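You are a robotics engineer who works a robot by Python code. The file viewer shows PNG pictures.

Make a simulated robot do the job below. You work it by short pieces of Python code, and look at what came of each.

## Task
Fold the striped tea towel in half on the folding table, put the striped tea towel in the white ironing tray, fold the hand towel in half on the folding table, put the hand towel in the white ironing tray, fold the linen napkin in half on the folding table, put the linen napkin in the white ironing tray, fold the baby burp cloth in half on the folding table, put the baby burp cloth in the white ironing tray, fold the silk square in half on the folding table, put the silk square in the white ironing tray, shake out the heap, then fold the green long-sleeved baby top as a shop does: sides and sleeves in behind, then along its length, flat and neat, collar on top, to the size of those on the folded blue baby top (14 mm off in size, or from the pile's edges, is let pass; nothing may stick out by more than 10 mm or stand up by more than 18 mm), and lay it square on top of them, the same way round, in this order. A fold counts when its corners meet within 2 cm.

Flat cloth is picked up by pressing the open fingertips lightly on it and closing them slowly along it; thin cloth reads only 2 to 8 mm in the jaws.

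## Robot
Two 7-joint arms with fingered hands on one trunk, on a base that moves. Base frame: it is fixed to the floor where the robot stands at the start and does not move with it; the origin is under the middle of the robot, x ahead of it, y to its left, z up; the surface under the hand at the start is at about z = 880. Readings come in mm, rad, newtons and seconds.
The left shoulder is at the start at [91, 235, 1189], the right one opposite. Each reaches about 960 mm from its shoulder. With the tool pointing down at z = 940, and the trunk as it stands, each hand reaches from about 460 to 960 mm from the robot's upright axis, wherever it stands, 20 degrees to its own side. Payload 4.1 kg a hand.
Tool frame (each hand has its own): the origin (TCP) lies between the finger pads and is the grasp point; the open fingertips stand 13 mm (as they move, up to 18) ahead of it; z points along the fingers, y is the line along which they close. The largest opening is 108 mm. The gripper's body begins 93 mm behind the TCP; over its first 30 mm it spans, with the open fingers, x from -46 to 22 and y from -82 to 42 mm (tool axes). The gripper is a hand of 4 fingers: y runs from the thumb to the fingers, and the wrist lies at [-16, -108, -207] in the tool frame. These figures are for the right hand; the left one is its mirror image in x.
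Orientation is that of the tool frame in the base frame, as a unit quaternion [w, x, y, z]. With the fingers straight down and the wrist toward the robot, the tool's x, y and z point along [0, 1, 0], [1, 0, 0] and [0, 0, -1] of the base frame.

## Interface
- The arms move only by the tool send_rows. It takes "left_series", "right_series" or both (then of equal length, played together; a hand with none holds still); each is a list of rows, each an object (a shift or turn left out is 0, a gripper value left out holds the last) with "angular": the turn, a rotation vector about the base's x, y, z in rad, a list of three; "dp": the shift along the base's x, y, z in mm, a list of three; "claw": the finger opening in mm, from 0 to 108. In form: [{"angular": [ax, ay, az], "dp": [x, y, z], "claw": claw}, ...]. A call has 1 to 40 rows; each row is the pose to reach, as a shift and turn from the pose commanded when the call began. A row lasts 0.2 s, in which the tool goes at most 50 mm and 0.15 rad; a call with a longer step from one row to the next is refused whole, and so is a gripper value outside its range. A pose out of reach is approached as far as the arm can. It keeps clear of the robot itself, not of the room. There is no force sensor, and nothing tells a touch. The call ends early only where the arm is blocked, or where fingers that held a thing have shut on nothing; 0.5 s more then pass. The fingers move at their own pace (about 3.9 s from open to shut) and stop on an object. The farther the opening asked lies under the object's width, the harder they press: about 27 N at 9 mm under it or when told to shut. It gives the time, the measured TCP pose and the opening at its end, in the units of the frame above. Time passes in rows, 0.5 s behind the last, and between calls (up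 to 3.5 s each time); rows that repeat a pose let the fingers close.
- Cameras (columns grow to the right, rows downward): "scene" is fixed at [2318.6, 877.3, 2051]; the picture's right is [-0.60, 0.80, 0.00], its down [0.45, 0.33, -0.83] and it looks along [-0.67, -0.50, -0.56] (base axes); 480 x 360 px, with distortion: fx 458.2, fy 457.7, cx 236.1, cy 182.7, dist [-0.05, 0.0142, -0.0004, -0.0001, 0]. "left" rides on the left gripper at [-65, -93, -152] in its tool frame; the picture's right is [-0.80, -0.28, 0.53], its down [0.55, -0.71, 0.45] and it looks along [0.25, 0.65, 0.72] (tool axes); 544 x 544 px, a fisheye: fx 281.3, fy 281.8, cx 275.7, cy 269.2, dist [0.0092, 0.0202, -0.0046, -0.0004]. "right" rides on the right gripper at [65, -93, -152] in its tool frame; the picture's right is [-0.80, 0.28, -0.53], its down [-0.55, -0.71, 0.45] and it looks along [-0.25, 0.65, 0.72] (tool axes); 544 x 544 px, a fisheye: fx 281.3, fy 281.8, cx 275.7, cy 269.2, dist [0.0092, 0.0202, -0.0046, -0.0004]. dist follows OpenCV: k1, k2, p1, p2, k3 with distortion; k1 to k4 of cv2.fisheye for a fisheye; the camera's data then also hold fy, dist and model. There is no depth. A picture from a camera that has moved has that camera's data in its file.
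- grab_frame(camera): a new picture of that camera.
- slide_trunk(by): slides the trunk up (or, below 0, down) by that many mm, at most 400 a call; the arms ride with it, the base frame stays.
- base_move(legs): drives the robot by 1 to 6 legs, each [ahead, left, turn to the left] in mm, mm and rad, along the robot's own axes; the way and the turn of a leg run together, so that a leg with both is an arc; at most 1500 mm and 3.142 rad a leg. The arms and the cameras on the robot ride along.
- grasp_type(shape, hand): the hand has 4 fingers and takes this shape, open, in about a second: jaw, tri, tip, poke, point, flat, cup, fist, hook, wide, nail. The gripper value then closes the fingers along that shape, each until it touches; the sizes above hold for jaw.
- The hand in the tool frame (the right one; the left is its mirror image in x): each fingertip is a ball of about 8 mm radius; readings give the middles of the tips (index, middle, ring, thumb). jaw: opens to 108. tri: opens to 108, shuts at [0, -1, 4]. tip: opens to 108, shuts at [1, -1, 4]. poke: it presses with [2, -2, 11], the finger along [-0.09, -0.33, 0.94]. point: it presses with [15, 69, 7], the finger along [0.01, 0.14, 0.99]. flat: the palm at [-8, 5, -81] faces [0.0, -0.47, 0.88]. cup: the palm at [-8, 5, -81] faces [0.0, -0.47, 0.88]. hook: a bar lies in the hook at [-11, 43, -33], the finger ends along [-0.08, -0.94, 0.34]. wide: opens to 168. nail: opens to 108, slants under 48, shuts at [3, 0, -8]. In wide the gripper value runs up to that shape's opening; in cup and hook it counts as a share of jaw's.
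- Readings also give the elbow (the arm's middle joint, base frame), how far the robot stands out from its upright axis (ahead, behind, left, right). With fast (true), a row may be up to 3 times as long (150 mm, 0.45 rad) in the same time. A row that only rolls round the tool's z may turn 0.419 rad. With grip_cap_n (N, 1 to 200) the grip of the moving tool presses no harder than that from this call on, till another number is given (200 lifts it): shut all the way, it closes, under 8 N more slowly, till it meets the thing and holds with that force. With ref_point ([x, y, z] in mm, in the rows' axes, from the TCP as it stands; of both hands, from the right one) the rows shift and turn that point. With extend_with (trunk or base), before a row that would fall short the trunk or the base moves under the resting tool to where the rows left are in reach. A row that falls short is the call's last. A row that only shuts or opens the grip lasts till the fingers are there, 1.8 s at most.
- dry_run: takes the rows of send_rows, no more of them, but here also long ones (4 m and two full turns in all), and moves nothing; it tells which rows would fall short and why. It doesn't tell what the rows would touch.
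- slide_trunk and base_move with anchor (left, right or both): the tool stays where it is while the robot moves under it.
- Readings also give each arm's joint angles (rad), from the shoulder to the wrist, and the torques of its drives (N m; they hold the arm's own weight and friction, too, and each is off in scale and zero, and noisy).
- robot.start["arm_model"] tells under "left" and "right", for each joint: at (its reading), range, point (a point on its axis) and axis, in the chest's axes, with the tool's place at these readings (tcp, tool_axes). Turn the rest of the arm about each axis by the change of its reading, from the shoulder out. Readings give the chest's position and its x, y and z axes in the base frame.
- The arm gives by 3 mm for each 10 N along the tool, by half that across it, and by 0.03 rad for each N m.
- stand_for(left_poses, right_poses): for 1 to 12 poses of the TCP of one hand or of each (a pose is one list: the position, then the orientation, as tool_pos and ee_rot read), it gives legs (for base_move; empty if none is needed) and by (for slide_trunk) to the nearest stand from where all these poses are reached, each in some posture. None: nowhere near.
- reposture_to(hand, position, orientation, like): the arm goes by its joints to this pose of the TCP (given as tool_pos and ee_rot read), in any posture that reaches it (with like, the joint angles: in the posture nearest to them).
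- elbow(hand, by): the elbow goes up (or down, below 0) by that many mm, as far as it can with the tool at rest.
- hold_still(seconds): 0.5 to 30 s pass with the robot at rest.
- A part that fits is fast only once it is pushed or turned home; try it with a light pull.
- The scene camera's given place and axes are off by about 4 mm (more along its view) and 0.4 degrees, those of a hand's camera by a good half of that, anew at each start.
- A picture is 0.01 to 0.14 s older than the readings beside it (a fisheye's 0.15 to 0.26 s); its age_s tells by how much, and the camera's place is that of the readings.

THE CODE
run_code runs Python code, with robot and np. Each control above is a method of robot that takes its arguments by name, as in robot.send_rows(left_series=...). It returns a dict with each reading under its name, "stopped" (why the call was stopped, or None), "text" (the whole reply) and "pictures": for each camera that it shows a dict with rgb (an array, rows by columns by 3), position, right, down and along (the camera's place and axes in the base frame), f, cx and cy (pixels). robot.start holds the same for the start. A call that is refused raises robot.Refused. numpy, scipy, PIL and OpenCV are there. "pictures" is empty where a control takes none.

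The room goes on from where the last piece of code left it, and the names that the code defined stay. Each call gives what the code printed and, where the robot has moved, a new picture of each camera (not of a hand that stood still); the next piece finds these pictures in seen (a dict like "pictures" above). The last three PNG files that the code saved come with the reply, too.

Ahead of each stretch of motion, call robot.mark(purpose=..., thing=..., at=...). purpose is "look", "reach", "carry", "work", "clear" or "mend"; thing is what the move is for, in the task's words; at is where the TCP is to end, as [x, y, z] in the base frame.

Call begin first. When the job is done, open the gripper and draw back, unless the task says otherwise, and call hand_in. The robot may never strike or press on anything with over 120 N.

Request:
begin()

```text
The code runs in /workdir/runs/start0.
time_s: 0.0
left_tool_pos: [574.8, 179.6, 1090.4]
left_ee_rot: [-0.001, 0.706, 0.708, 0.0]
left_opening: 107.6
left_shape: jaw
left_fingertips: [[-9.3, 61.7, 4.1], [9.9, 61.7, 4.6], [28.0, 61.6, -0.3], [6.8, -60.9, 2.4]]
left_joint angles: [1.251, 1.131, -0.892, 2.367, 1.108, -1.66, 1.426]
left_joint torques: [13.69, 5.43, 12.25, -3.03, -1.86, 0.01, -0.04]
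left_elbow: [359.0, 509.0, 1203.0]
right_tool_pos: [587.9, -329.5, 1061.5]
right_ee_rot: [-0.001, 0.706, 0.708, 0.001]
right_opening: 107.9
right_shape: jaw
right_fingertips: [[8.8, 61.0, 3.3], [-9.9, 62.2, 3.7], [-27.6, 62.1, -0.1], [-6.9, -61.2, 2.3]]
right_joint angles: [0.803, 1.267, -0.312, 1.915, -1.967, 1.534, -2.496]
right_joint torques: [12.7, 9.94, 10.85, 0.48, 0.4, -0.62, 0.11]
right_elbow: [269.0, -573.0, 1144.0]
trunk travel left (down, up): [-682.0, 258.0]
robot x, y, heading: [-1.3, 1.8, 0.001]
stands out: [670.0, 290.0, 580.0, 660.0]
chest position: [4.5, -0.7, 1174.6]
chest axes: [[1.0, 0.0, -0.0038], [0.0, 1.0, 0.0006], [0.0038, -0.0006, 1.0]]
at 0 s; pictures: scene, right, left
```

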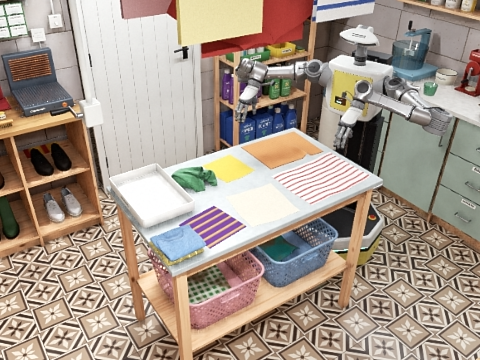

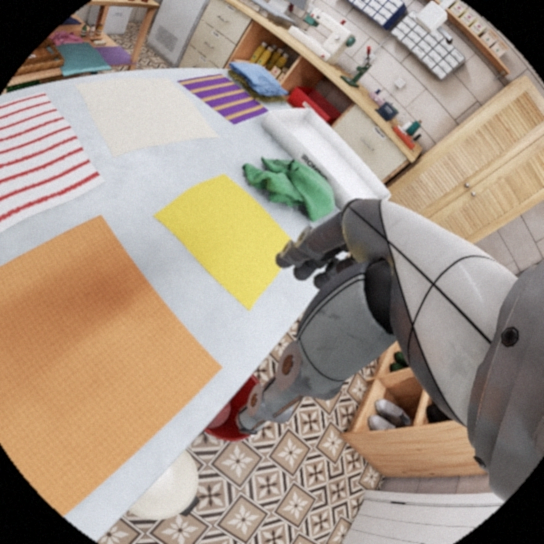

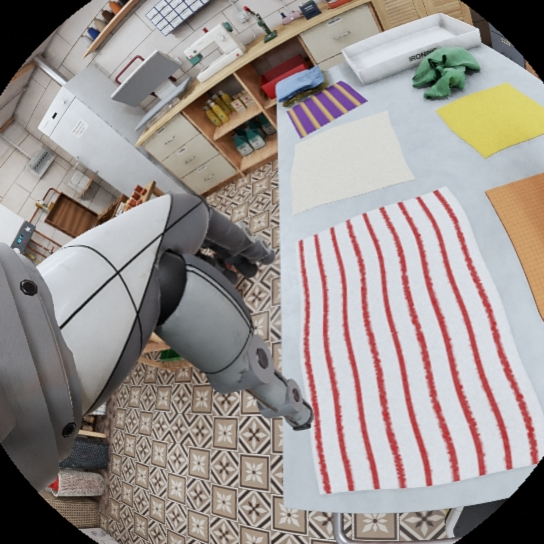

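```python
import numpy as np, cv2, os, json
from PIL import Image
print(os.getcwd())
S=robot.start
for k,v in S.items():
    if k not in('pictures',): print(k, v)
for c,p in S['pictures'].items():
    print(c,{k:(v if k!='rgb' else v.shape) for k,v in p.items()})
def up(p,name,box=None,s=3):
    im=p['rgb'] if isinstance(p,dict) else p
    if box is not None:
        x0,y0,x1,y1=box; im=im[y0:y1,x0:x1]
    im=cv2.resize(np.ascontiguousarray(im),None,fx=s,fy=s,interpolation=cv2.INTER_CUBIC)
    Image.fromarray(im).save(name)
up(S['pictures']['scene'],'a.png',(90,110,400,360),4)
up(S['pictures']['left'],'b.png',None,2)
up(S['pictures']['right'],'c.png',None,2)
```

```text
/workdir/runs/start0
stopped None
text time_s: 0.0
left_tool_pos: [574.8, 179.6, 1090.4]
left_ee_rot: [-0.001, 0.706, 0.708, 0.0]
left_opening: 107.6
left_shape: jaw
left_fingertips: [[-9.3, 61.7, 4.1], [9.9, 61.7, 4.6], [28.0, 61.6, -0.3], [6.8, -60.9, 2.4]]
left_joint angles: [1.251, 1.131, -0.892, 2.367, 1.108, -1.66, 1.426]
left_joint torques: [13.69, 5.43, 12.25, -3.03, -1.86, 0.01, -0.04]
left_elbow: [359.0, 509.0, 1203.0]
right_tool_pos: [587.9, -329.5, 1061.5]
right_ee_rot: [-0.001, 0.706, 0.708, 0.001]
right_opening: 107.9
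right_shape: jaw
right_fingertips: [[8.8, 61.0, 3.3], [-9.9, 62.2, 3.7], [-27.6, 62.1, -0.1], [-6.9, -61.2, 2.3]]
right_joint angles: [0.803, 1.267, -0.312, 1.915, -1.967, 1.534, -2.496]
right_joint torques: [12.7, 9.94, 10.85, 0.48, 0.4, -0.62, 0.11]
right_elbow: [269.0, -573.0, 1144.0]
trunk travel left (down, up): [-682.0, 258.0]
robot x, y, heading: [-1.3, 1.8, 0.001]
stands out: [670.0, 290.0, 580.0, 660.0]
chest position: [4.5, -0.7, 1174.6]
chest axes: [[1.0, 0.0, -0.0038], [0.0, 1.0, 0.0006], [0.0038, -0.0006, 1.0]]
time_s 0.0
left_tool_pos [574.8, 179.6, 1090.4]
left_ee_rot [-0.001, 0.706, 0.708, 0.0]
left_opening 107.6
left_shape jaw
left_fingertips [[-9.3, 61.7, 4.1], [9.9, 61.7, 4.6], [28.0, 61.6, -0.3], [6.8, -60.9, 2.4]]
left_joint angles [1.251, 1.131, -0.892, 2.367, 1.108, -1.66, 1.426]
left_joint torques [13.69, 5.43, 12.25, -3.03, -1.86, 0.01, -0.04]
left_elbow [359.0, 509.0, 1203.0]
right_tool_pos [587.9, -329.5, 1061.5]
right_ee_rot [-0.001, 0.706, 0.708, 0.001]
right_opening 107.9
right_shape jaw
right_fingertips [[8.8, 61.0, 3.3], [-9.9, 62.2, 3.7], [-27.6, 62.1, -0.1], [-6.9, -61.2, 2.3]]
right_joint angles [0.803, 1.267, -0.312, 1.915, -1.967, 1.534, -2.496]
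right_joint torques [12.7, 9.94, 10.85, 0.48, 0.4, -0.62, 0.11]
right_elbow [269.0, -573.0, 1144.0]
trunk travel left (down, up) [-682.0, 258.0]
robot x, y, heading [-1.3, 1.8, 0.001]
stands out [670.0, 290.0, 580.0, 660.0]
chest position [4.5, -0.7, 1174.6]
chest axes [[1.0, 0.0, -0.0038], [0.0, 1.0, 0.0006], [0.0038, -0.0006, 1.0]]
arm_model {'left': {'at': [1.25105, 1.13045, -0.89169, 2.36684, 1.10898, -1.66051, 1.42541], 'range': [[-1.15192, 2.96706], [-0.40143, 2.56563], [-2.56563, 2.56563], [0.03491, 2.51327], [-2.86234, 2.86234], [-2.00713, 2.00713], [-3.00197, 3.00197]], 'point': [[65.5, 166.3, 0.5], [86.1, 235.5, 14.7], [159.6, 323.7, 16.8], [354.6, 509.9, 29.2], [392.0, 408.6, 51.9], [457.0, 196.9, 126.7], [490.4, 197.0, 82.9]], 'axis': [[0.0011, -0.9555, -0.295], [0.3109, -0.28, 0.9083], [-0.6403, -0.768, -0.0176], [0.1992, -0.1439, -0.9693], [-0.0614, 0.9854, -0.1589], [-0.7868, -0.1457, -0.5998], [-0.6062, -0.0004, 0.7953]], 'slides': [False, False, False, False, False, False, False], 'tcp': [566.4, 180.8, -79.7], 'tool_axes': [[-0.0009, 1.0, -0.0002], [1.0, 0.0009, 0.0055], [0.0055, -0.0002, -1.0]]}, 'right': {'at': [0.80268, 1.26693, -0.31206, 1.9141, -1.96681, 1.53484, -2.49565], 'range': [[-1.15192, 2.96706], [-0.40143, 2.56563], [-2.56563, 2.56563], [0.03491, 2.51327], [-2.86234, 2.86234], [-2.00713, 2.00713], [-3.00197, 3.00197]], 'point': [[65.5, -165.0, 0.6], [81.1, -236.6, 7.1], [128.1, -340.3, -8.0], [264.2, -572.4, -29.4], [354.4, -532.2, 19.5], [470.1, -344.9, 98.2], [503.5, -344.8, 54.5]], 'axis': [[-0.0011, -0.9552, 0.2961], [-0.6921, -0.2129, -0.6897], [0.4089, -0.9031, -0.1315], [-0.3537, -0.2897, 0.8894], [0.6546, 0.6026, 0.4566], [-0.48, 0.7978, -0.3648], [0.6073, 0.0021, -0.7945]], 'slides': [False, False, False, False, False, False, False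], 'tcp': [579.7, -328.3, -108.0], 'tool_axes': [[-0.0022, 1.0, 0.0009], [1.0, 0.0022, 0.0069], [0.0069, 0.0009, -1.0]]}}
scene {'position': array([2318.6,  877.3, 2051. ]), 'right': array([-0.5971,  0.8021,  0.    ]), 'down': array([ 0.4459,  0.332 , -0.8312]), 'along': array([-0.6668, -0.4964, -0.5559]), 'f': 458.2, 'cx': 236.1, 'cy': 182.7, 'fy': 457.7, 'dist': array([-0.05  ,  0.0142, -0.0004, -0.0001,  0.    ]), 'model': 'radial', 'age_s': 0.074, 'rgb': (360, 480, 3)}
right {'position': array([ 494.7, -265.6, 1214.1]), 'right': array([ 0.286 , -0.7978,  0.5309]), 'down': array([-0.7044, -0.5506, -0.448 ]), 'along': array([ 0.6498, -0.2458, -0.7194]), 'f': 281.3, 'cx': 275.7, 'cy': 269.2, 'fy': 281.8, 'dist': array([ 0.0092,  0.0202, -0.0046, -0.0004]), 'model': 'fisheye', 'age_s': 0.157, 'rgb': (544, 544, 3)}
left {'position': array([ 481.9,  114.6, 1242.2]), 'right': array([-0.2827, -0.7982, -0.5321]), 'down': array([-0.7078,  0.5479, -0.4459]), 'along': array([ 0.6474,  0.2505, -0.7197]), 'f': 281.3, 'cx': 275.7, 'cy': 269.2, 'fy': 281.8, 'dist': array([ 0.0092,  0.0202, -0.0046, -0.0004]), 'model': 'fisheye', 'age_s': 0.207, 'rgb': (544, 544, 3)}
at 0 s; pictures: a.png, b.png, c.png
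```

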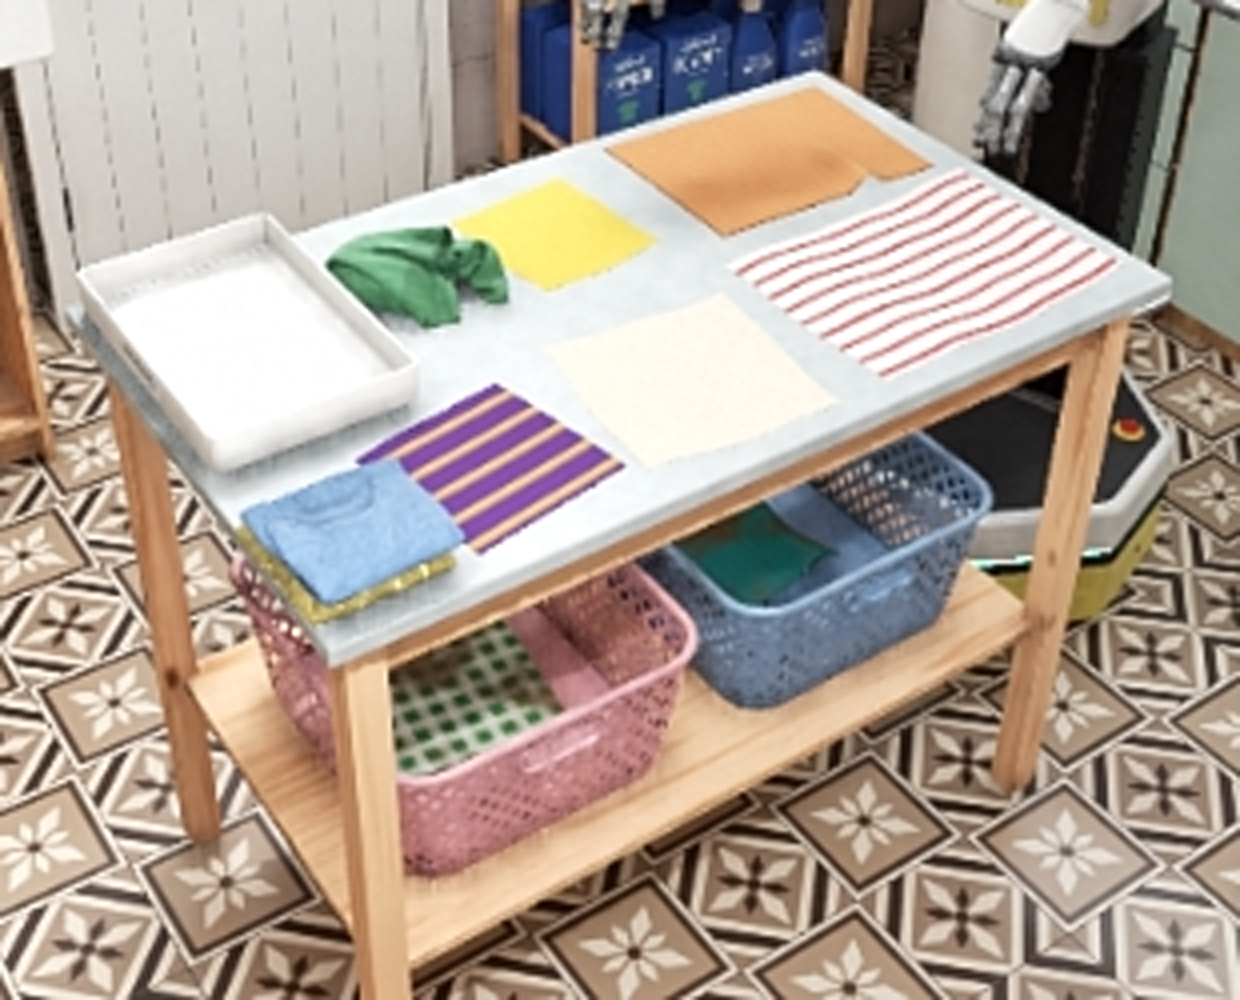

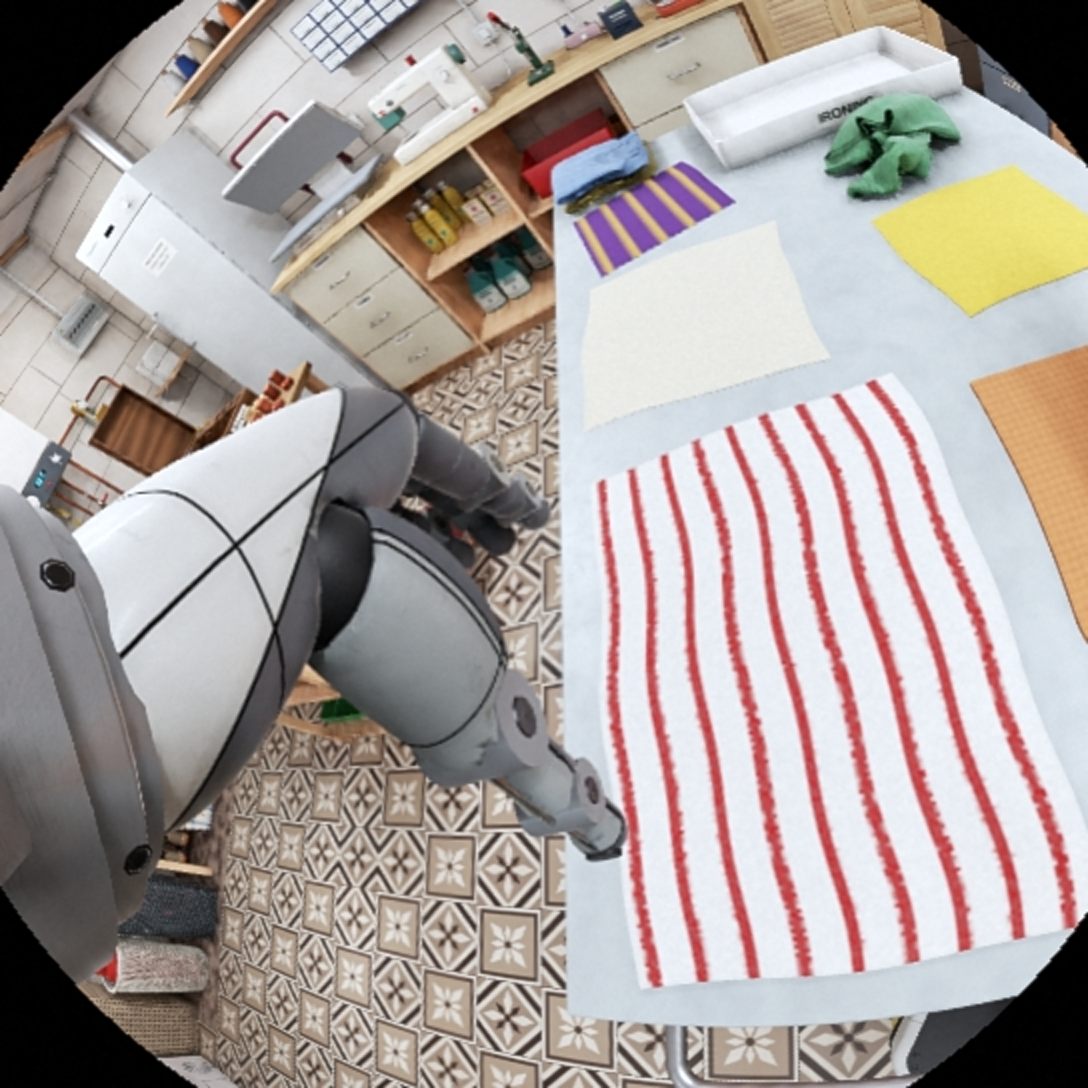

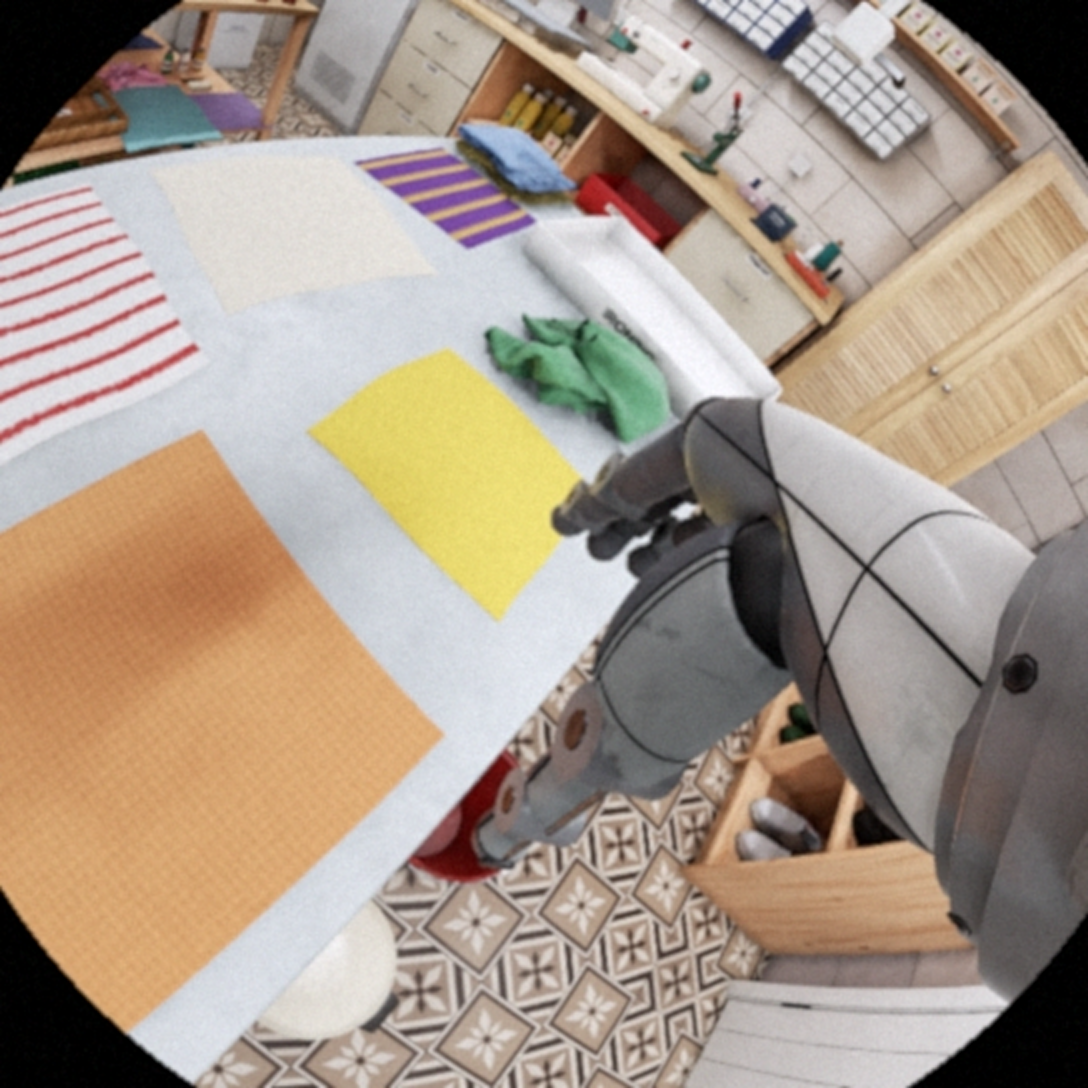

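```python
from scipy.spatial.transform import Rotation as Rot
def camR(p): return np.array([p['right'],p['down'],p['along']],float)
def proj(p,P):
    P=np.asarray(P,float); sh=P.shape[:-1]
    q=(P.reshape(-1,3)-np.asarray(p['position']))@camR(p).T
    d=p['dist']
    if p['model']=='fisheye':
        r=np.hypot(q[:,0],q[:,1])+1e-9; th=np.arctan2(r,q[:,2])
        td=th*(1+d[0]*th**2+d[1]*th**4+d[2]*th**6+d[3]*th**8)
        x=q[:,0]/r*td; y=q[:,1]/r*td
        bad=th>1.35
    else:
        x=q[:,0]/q[:,2]; y=q[:,1]/q[:,2]; r2=x*x+y*y
        k=1+d[0]*r2+d[1]*r2**2+d[4]*r2**3
        x,y=x*k+2*d[2]*x*y+d[3]*(r2+2*x*x), y*k+d[2]*(r2+2*y*y)+2*d[3]*x*y
        bad=q[:,2]<=0
    u=p['f']*x+p['cx']; v=p['fy']*y+p['cy']
    u[bad]=-1e4; v[bad]=-1e4
    return np.stack([u,v],-1).reshape(*sh,2)
def ray(p,uv):
    uv=np.asarray(uv,float).reshape(-1,2)
    d=p['dist']
    x=(uv[:,0]-p['cx'])/p['f']; y=(uv[:,1]-p['cy'])/p['fy']
    if p['model']=='fisheye':
        td=np.hypot(x,y)+1e-12; th=td.copy()
        for _ in range(30):
            f=th*(1+d[0]*th**2+d[1]*th**4+d[2]*th**6+d[3]*th**8)-td
            df=1+3*d[0]*th**2+5*d[1]*th**4+7*d[2]*th**6+9*d[3]*th**8
            th-=f/df
        q=np.stack([x/td*np.sin(th),y/td*np.sin(th),np.cos(th)],-1)
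    else:
        K=np.array([[p['f'],0,p['cx']],[0,p['fy'],p['cy']],[0,0,1.]])
        n=cv2.undistortPoints(uv.reshape(-1,1,2),K,np.asarray(d,float)).reshape(-1,2)
        q=np.c_[n,np.ones(len(n))]; q/=np.linalg.norm(q,axis=1)[:,None]
    return q@camR(p)
def onz(p,uv,z=880):
    r=ray(p,uv); o=np.asarray(p['position'],float)
    t=(z-o[2])/r[:,2]
    out=o+r*t[:,None]
    return out[0] if np.ndim(uv)==1 else out
def tri(obs):
    A=np.zeros((3,3)); b=np.zeros(3); L=[]
    for p,uv in obs:
        r=ray(p,uv)[0]; o=np.asarray(p['position'],float); M=np.eye(3)-np.outer(r,r); A+=M; b+=M@o; L.append((M,o))
    X=np.linalg.solve(A,b)
    return X,[round(float(np.linalg.norm(M@(X-o))),1) for M,o in L]
from PIL import ImageDraw
def ortho(p,x0,x1,y0,y1,z=880,s=1.0,grid=50,name=None,pts=None):
    # picture: up = +x, left = +y
    W=int((y1-y0)*s); H=int((x1-x0)*s)
    yy=y1-(np.arange(W)+.5)/s; xx=x1-(np.arange(H)+.5)/s
    X,Y=np.meshgrid(xx,yy,indexing='ij')
    uv=proj(p,np.stack([X,Y,np.full_like(X,z)],-1)).astype(np.float32)
    im=cv2.remap(np.ascontiguousarray(p['rgb']),uv[...,0],uv[...,1],cv2.INTER_CUBIC)
    if grid:
        I=Image.fromarray(im); D=ImageDraw.Draw(I,'RGBA')
        for x in range(int(np.ceil(x0/grid))*grid,int(x1)+1,grid):
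            r=(x1-x)*s; D.line([(0,r),(W,r)],fill=(0,0,0,60)); D.text((2,r),str(x),fill=(0,0,255,255))
        for y in range(int(np.ceil(y0/grid))*grid,int(y1)+1,grid):
            c=(y1-y)*s; D.line([(c,0),(c,H)],fill=(0,0,0,60)); D.text((c+1,2),str(y),fill=(255,0,0,255))
        if pts is not None:
            for q in pts:
                c=(y1-q[1])*s; r=(x1-q[0])*s; D.ellipse([c-3,r-3,c+3,r+3],outline=(255,0,255,255))
        im=np.array(I)
    if name: Image.fromarray(im).save(name)
    return im
P0=S['pictures']
for c,n in(('scene','a.png'),('left','b.png'),('right','c.png')):
    ortho(P0[c],250,1750,-600,350,s=0.9,grid=100,name=n)
```

```text
at 0 s; pictures: a.png, b.png, c.png
```

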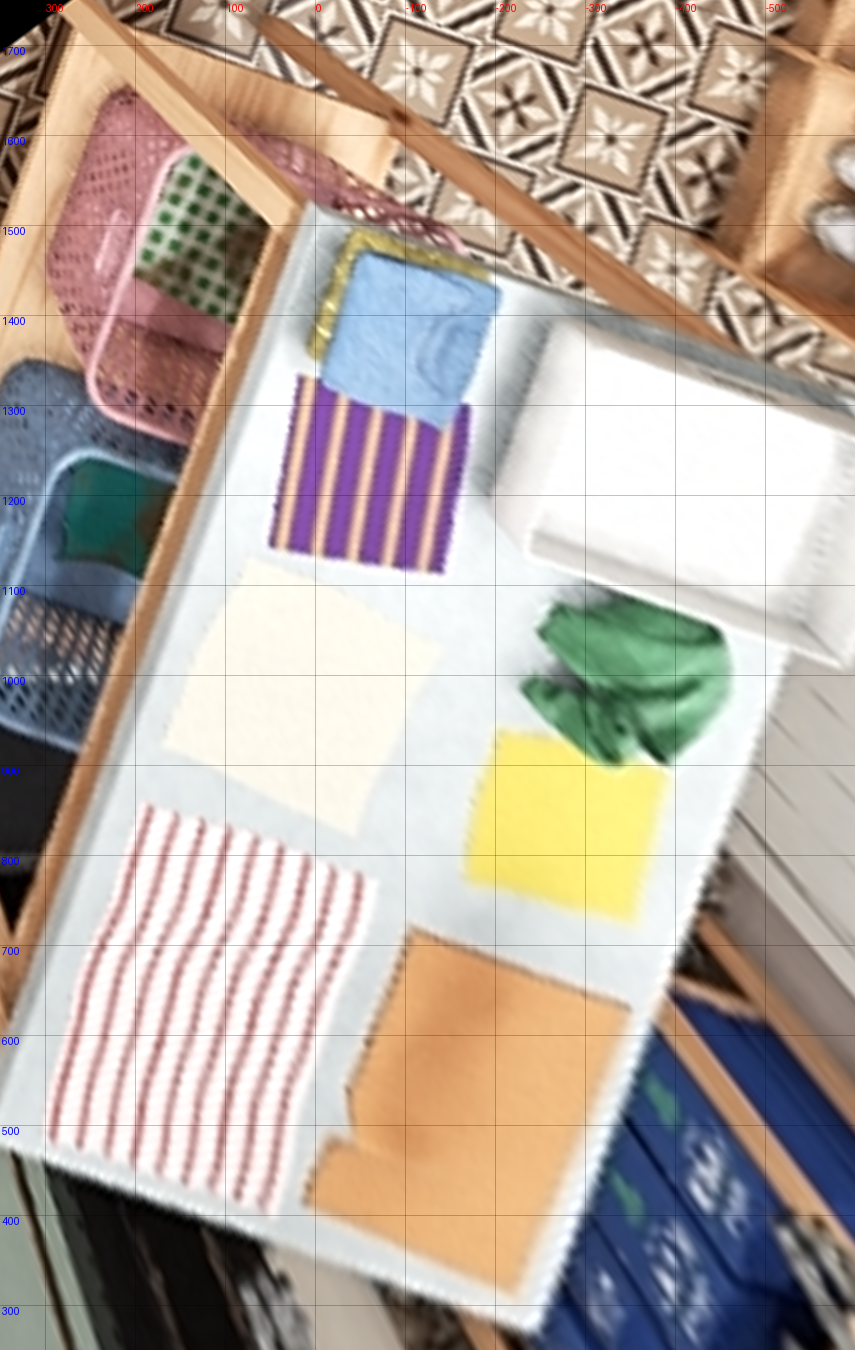

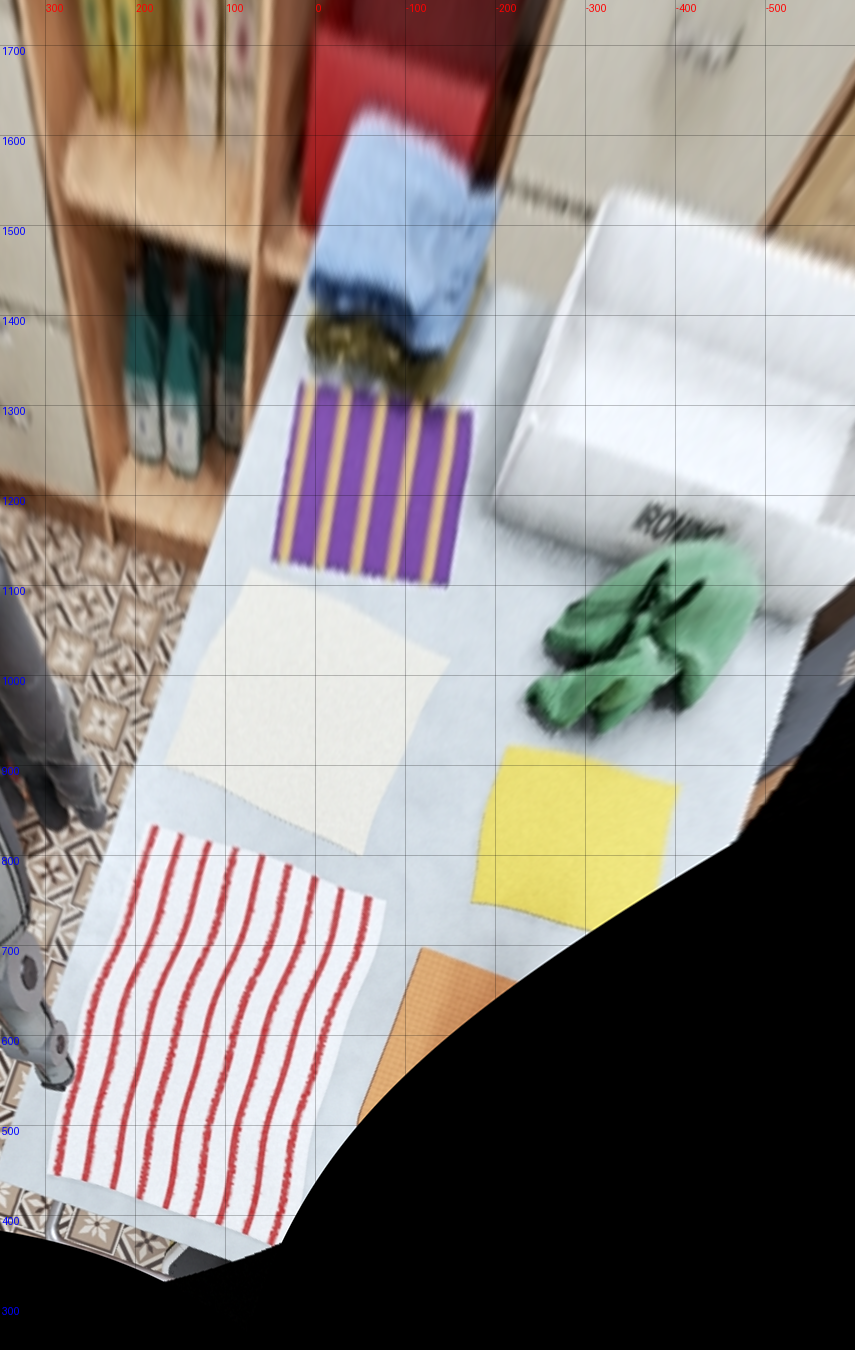

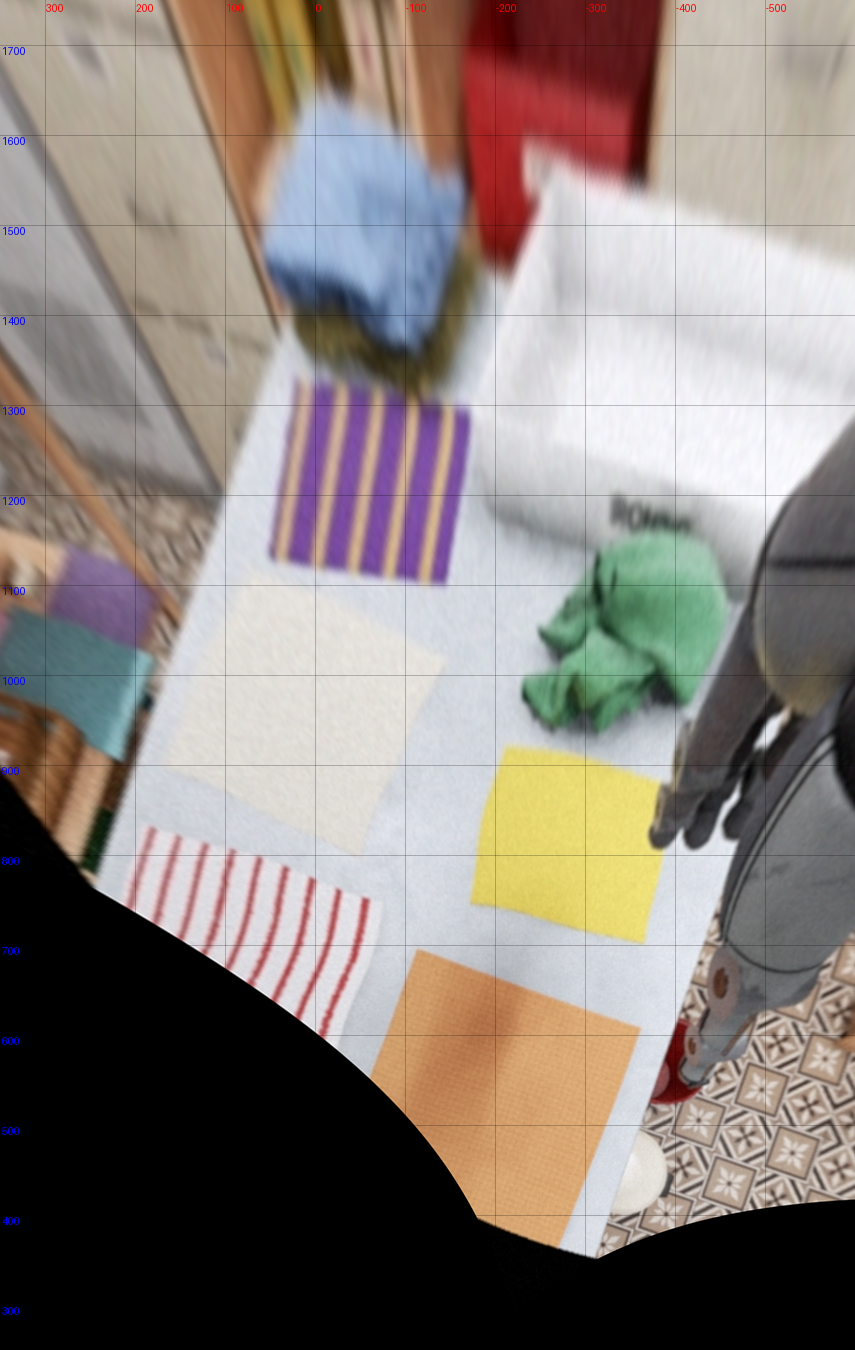

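```python
import time
def avg(cam,n=6):
    ps=[robot.grab_frame(camera=cam) for _ in range(n)]
    p=dict(ps[0]['pictures'][cam]); p['rgb']=np.mean([q['pictures'][cam]['rgb'].astype(float) for q in ps],0).round().astype(np.uint8)
    return p
t=time.time(); A0={c:avg(c,4) for c in('scene','left','right')}; print(time.time()-t)
print(np.abs(A0['scene']['rgb'].astype(int)-P0['scene']['rgb']).mean())
ortho(A0['scene'],-800,2400,-1800,1800,z=0,s=0.33,grid=200,name='a.png')
ortho(A0['left'],-400,3200,-1200,2400,z=0,s=0.33,grid=200,name='b.png')
ortho(A0['right'],-400,3200,-2400,1200,z=0,s=0.33,grid=200,name='c.png')
```

```text
6.172928333282471
0.6869020061728395
at 0 s; pictures: a.png, b.png, c.png
```

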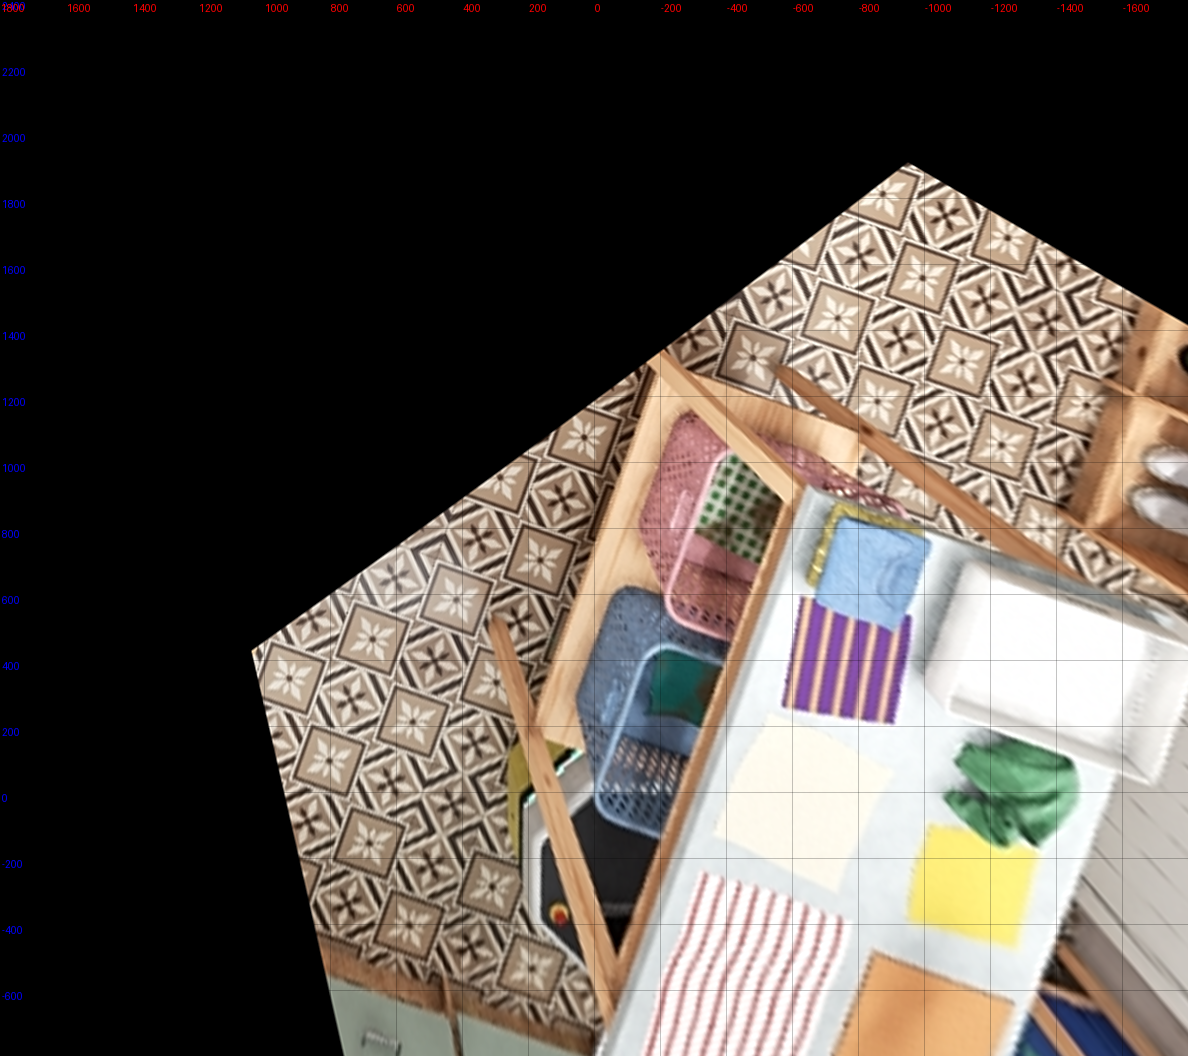

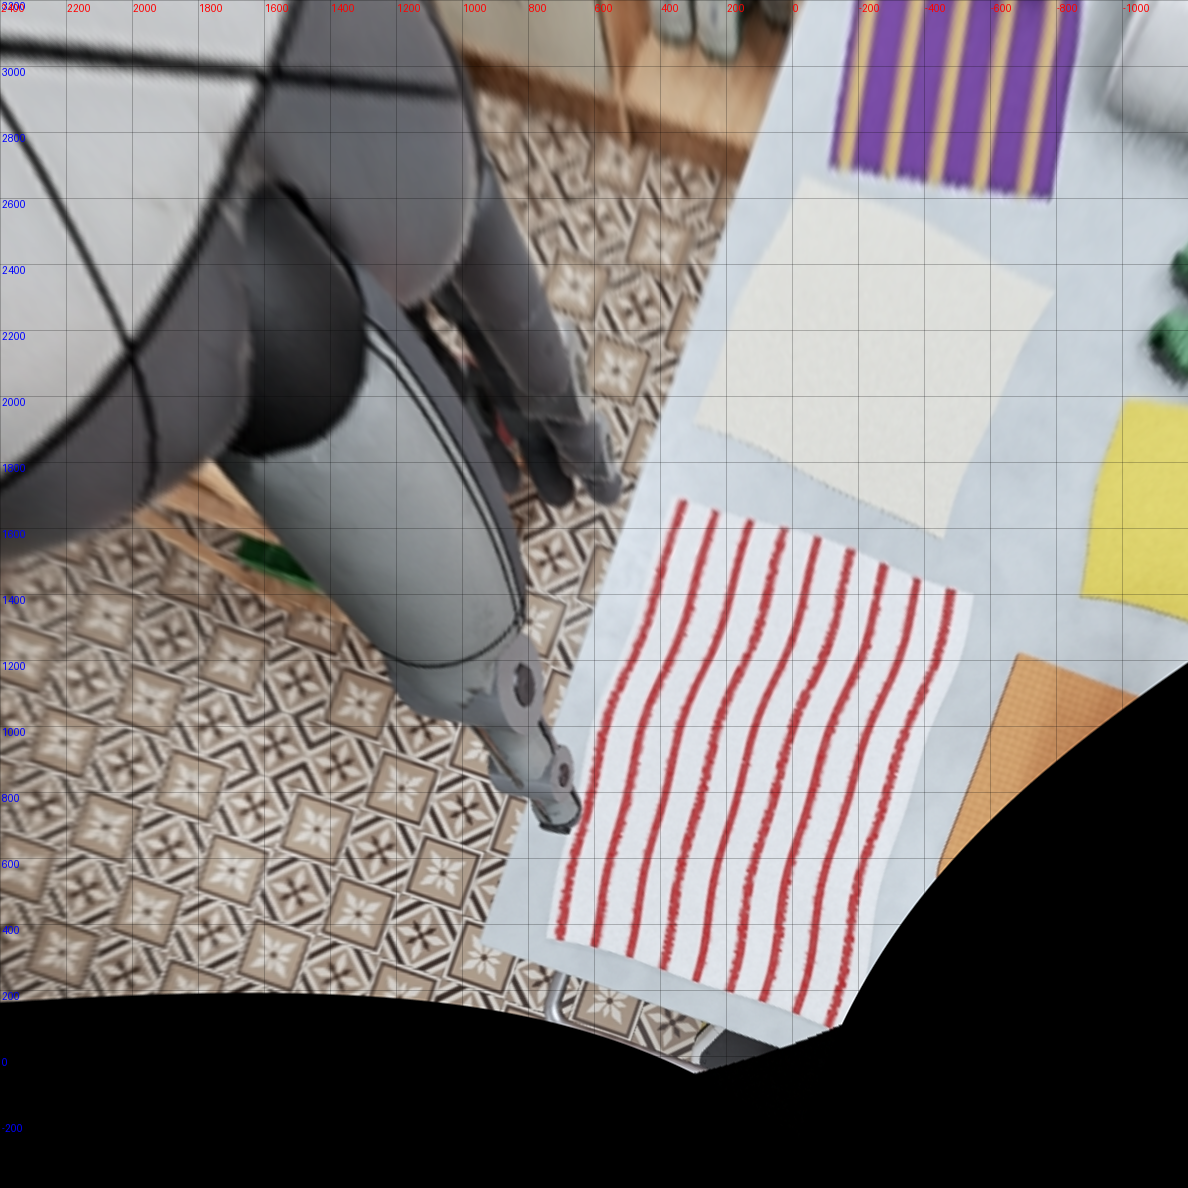

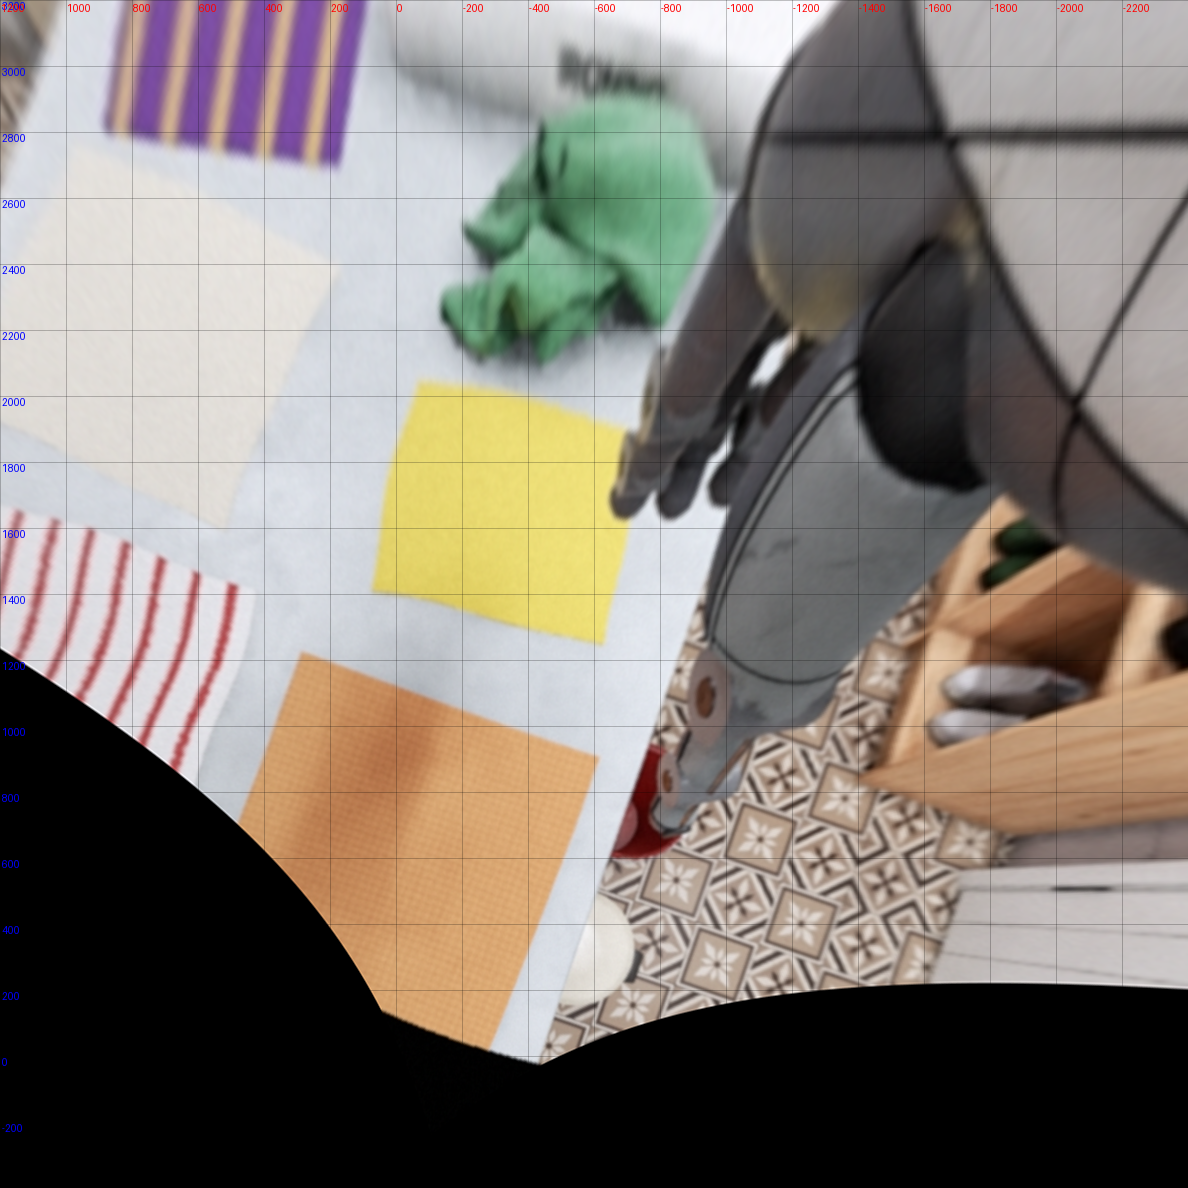

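```python
TH=np.radians(-18.5)
def Rz(a): return np.array([[np.cos(a),-np.sin(a),0],[np.sin(a),np.cos(a),0],[0,0,1]])
def T2B(P): return np.asarray(P,float)@Rz(TH).T
def B2T(P): return np.asarray(P,float)@Rz(TH)
def camT(p):
    q=dict(p)
    for k in('position','right','down','along'): q[k]=B2T(p[k])
    return q
ortho(camT(A0['left']),250,1500,-250,550,s=1.1,grid=50,name='a.png')
ortho(camT(A0['right']),250,1500,-250,550,s=1.1,grid=50,name='b.png')
ortho(camT(A0['scene']),250,1500,-250,550,s=1.1,grid=50,name='c.png')
```

```text
at 0 s; pictures: a.png, b.png, c.png
```

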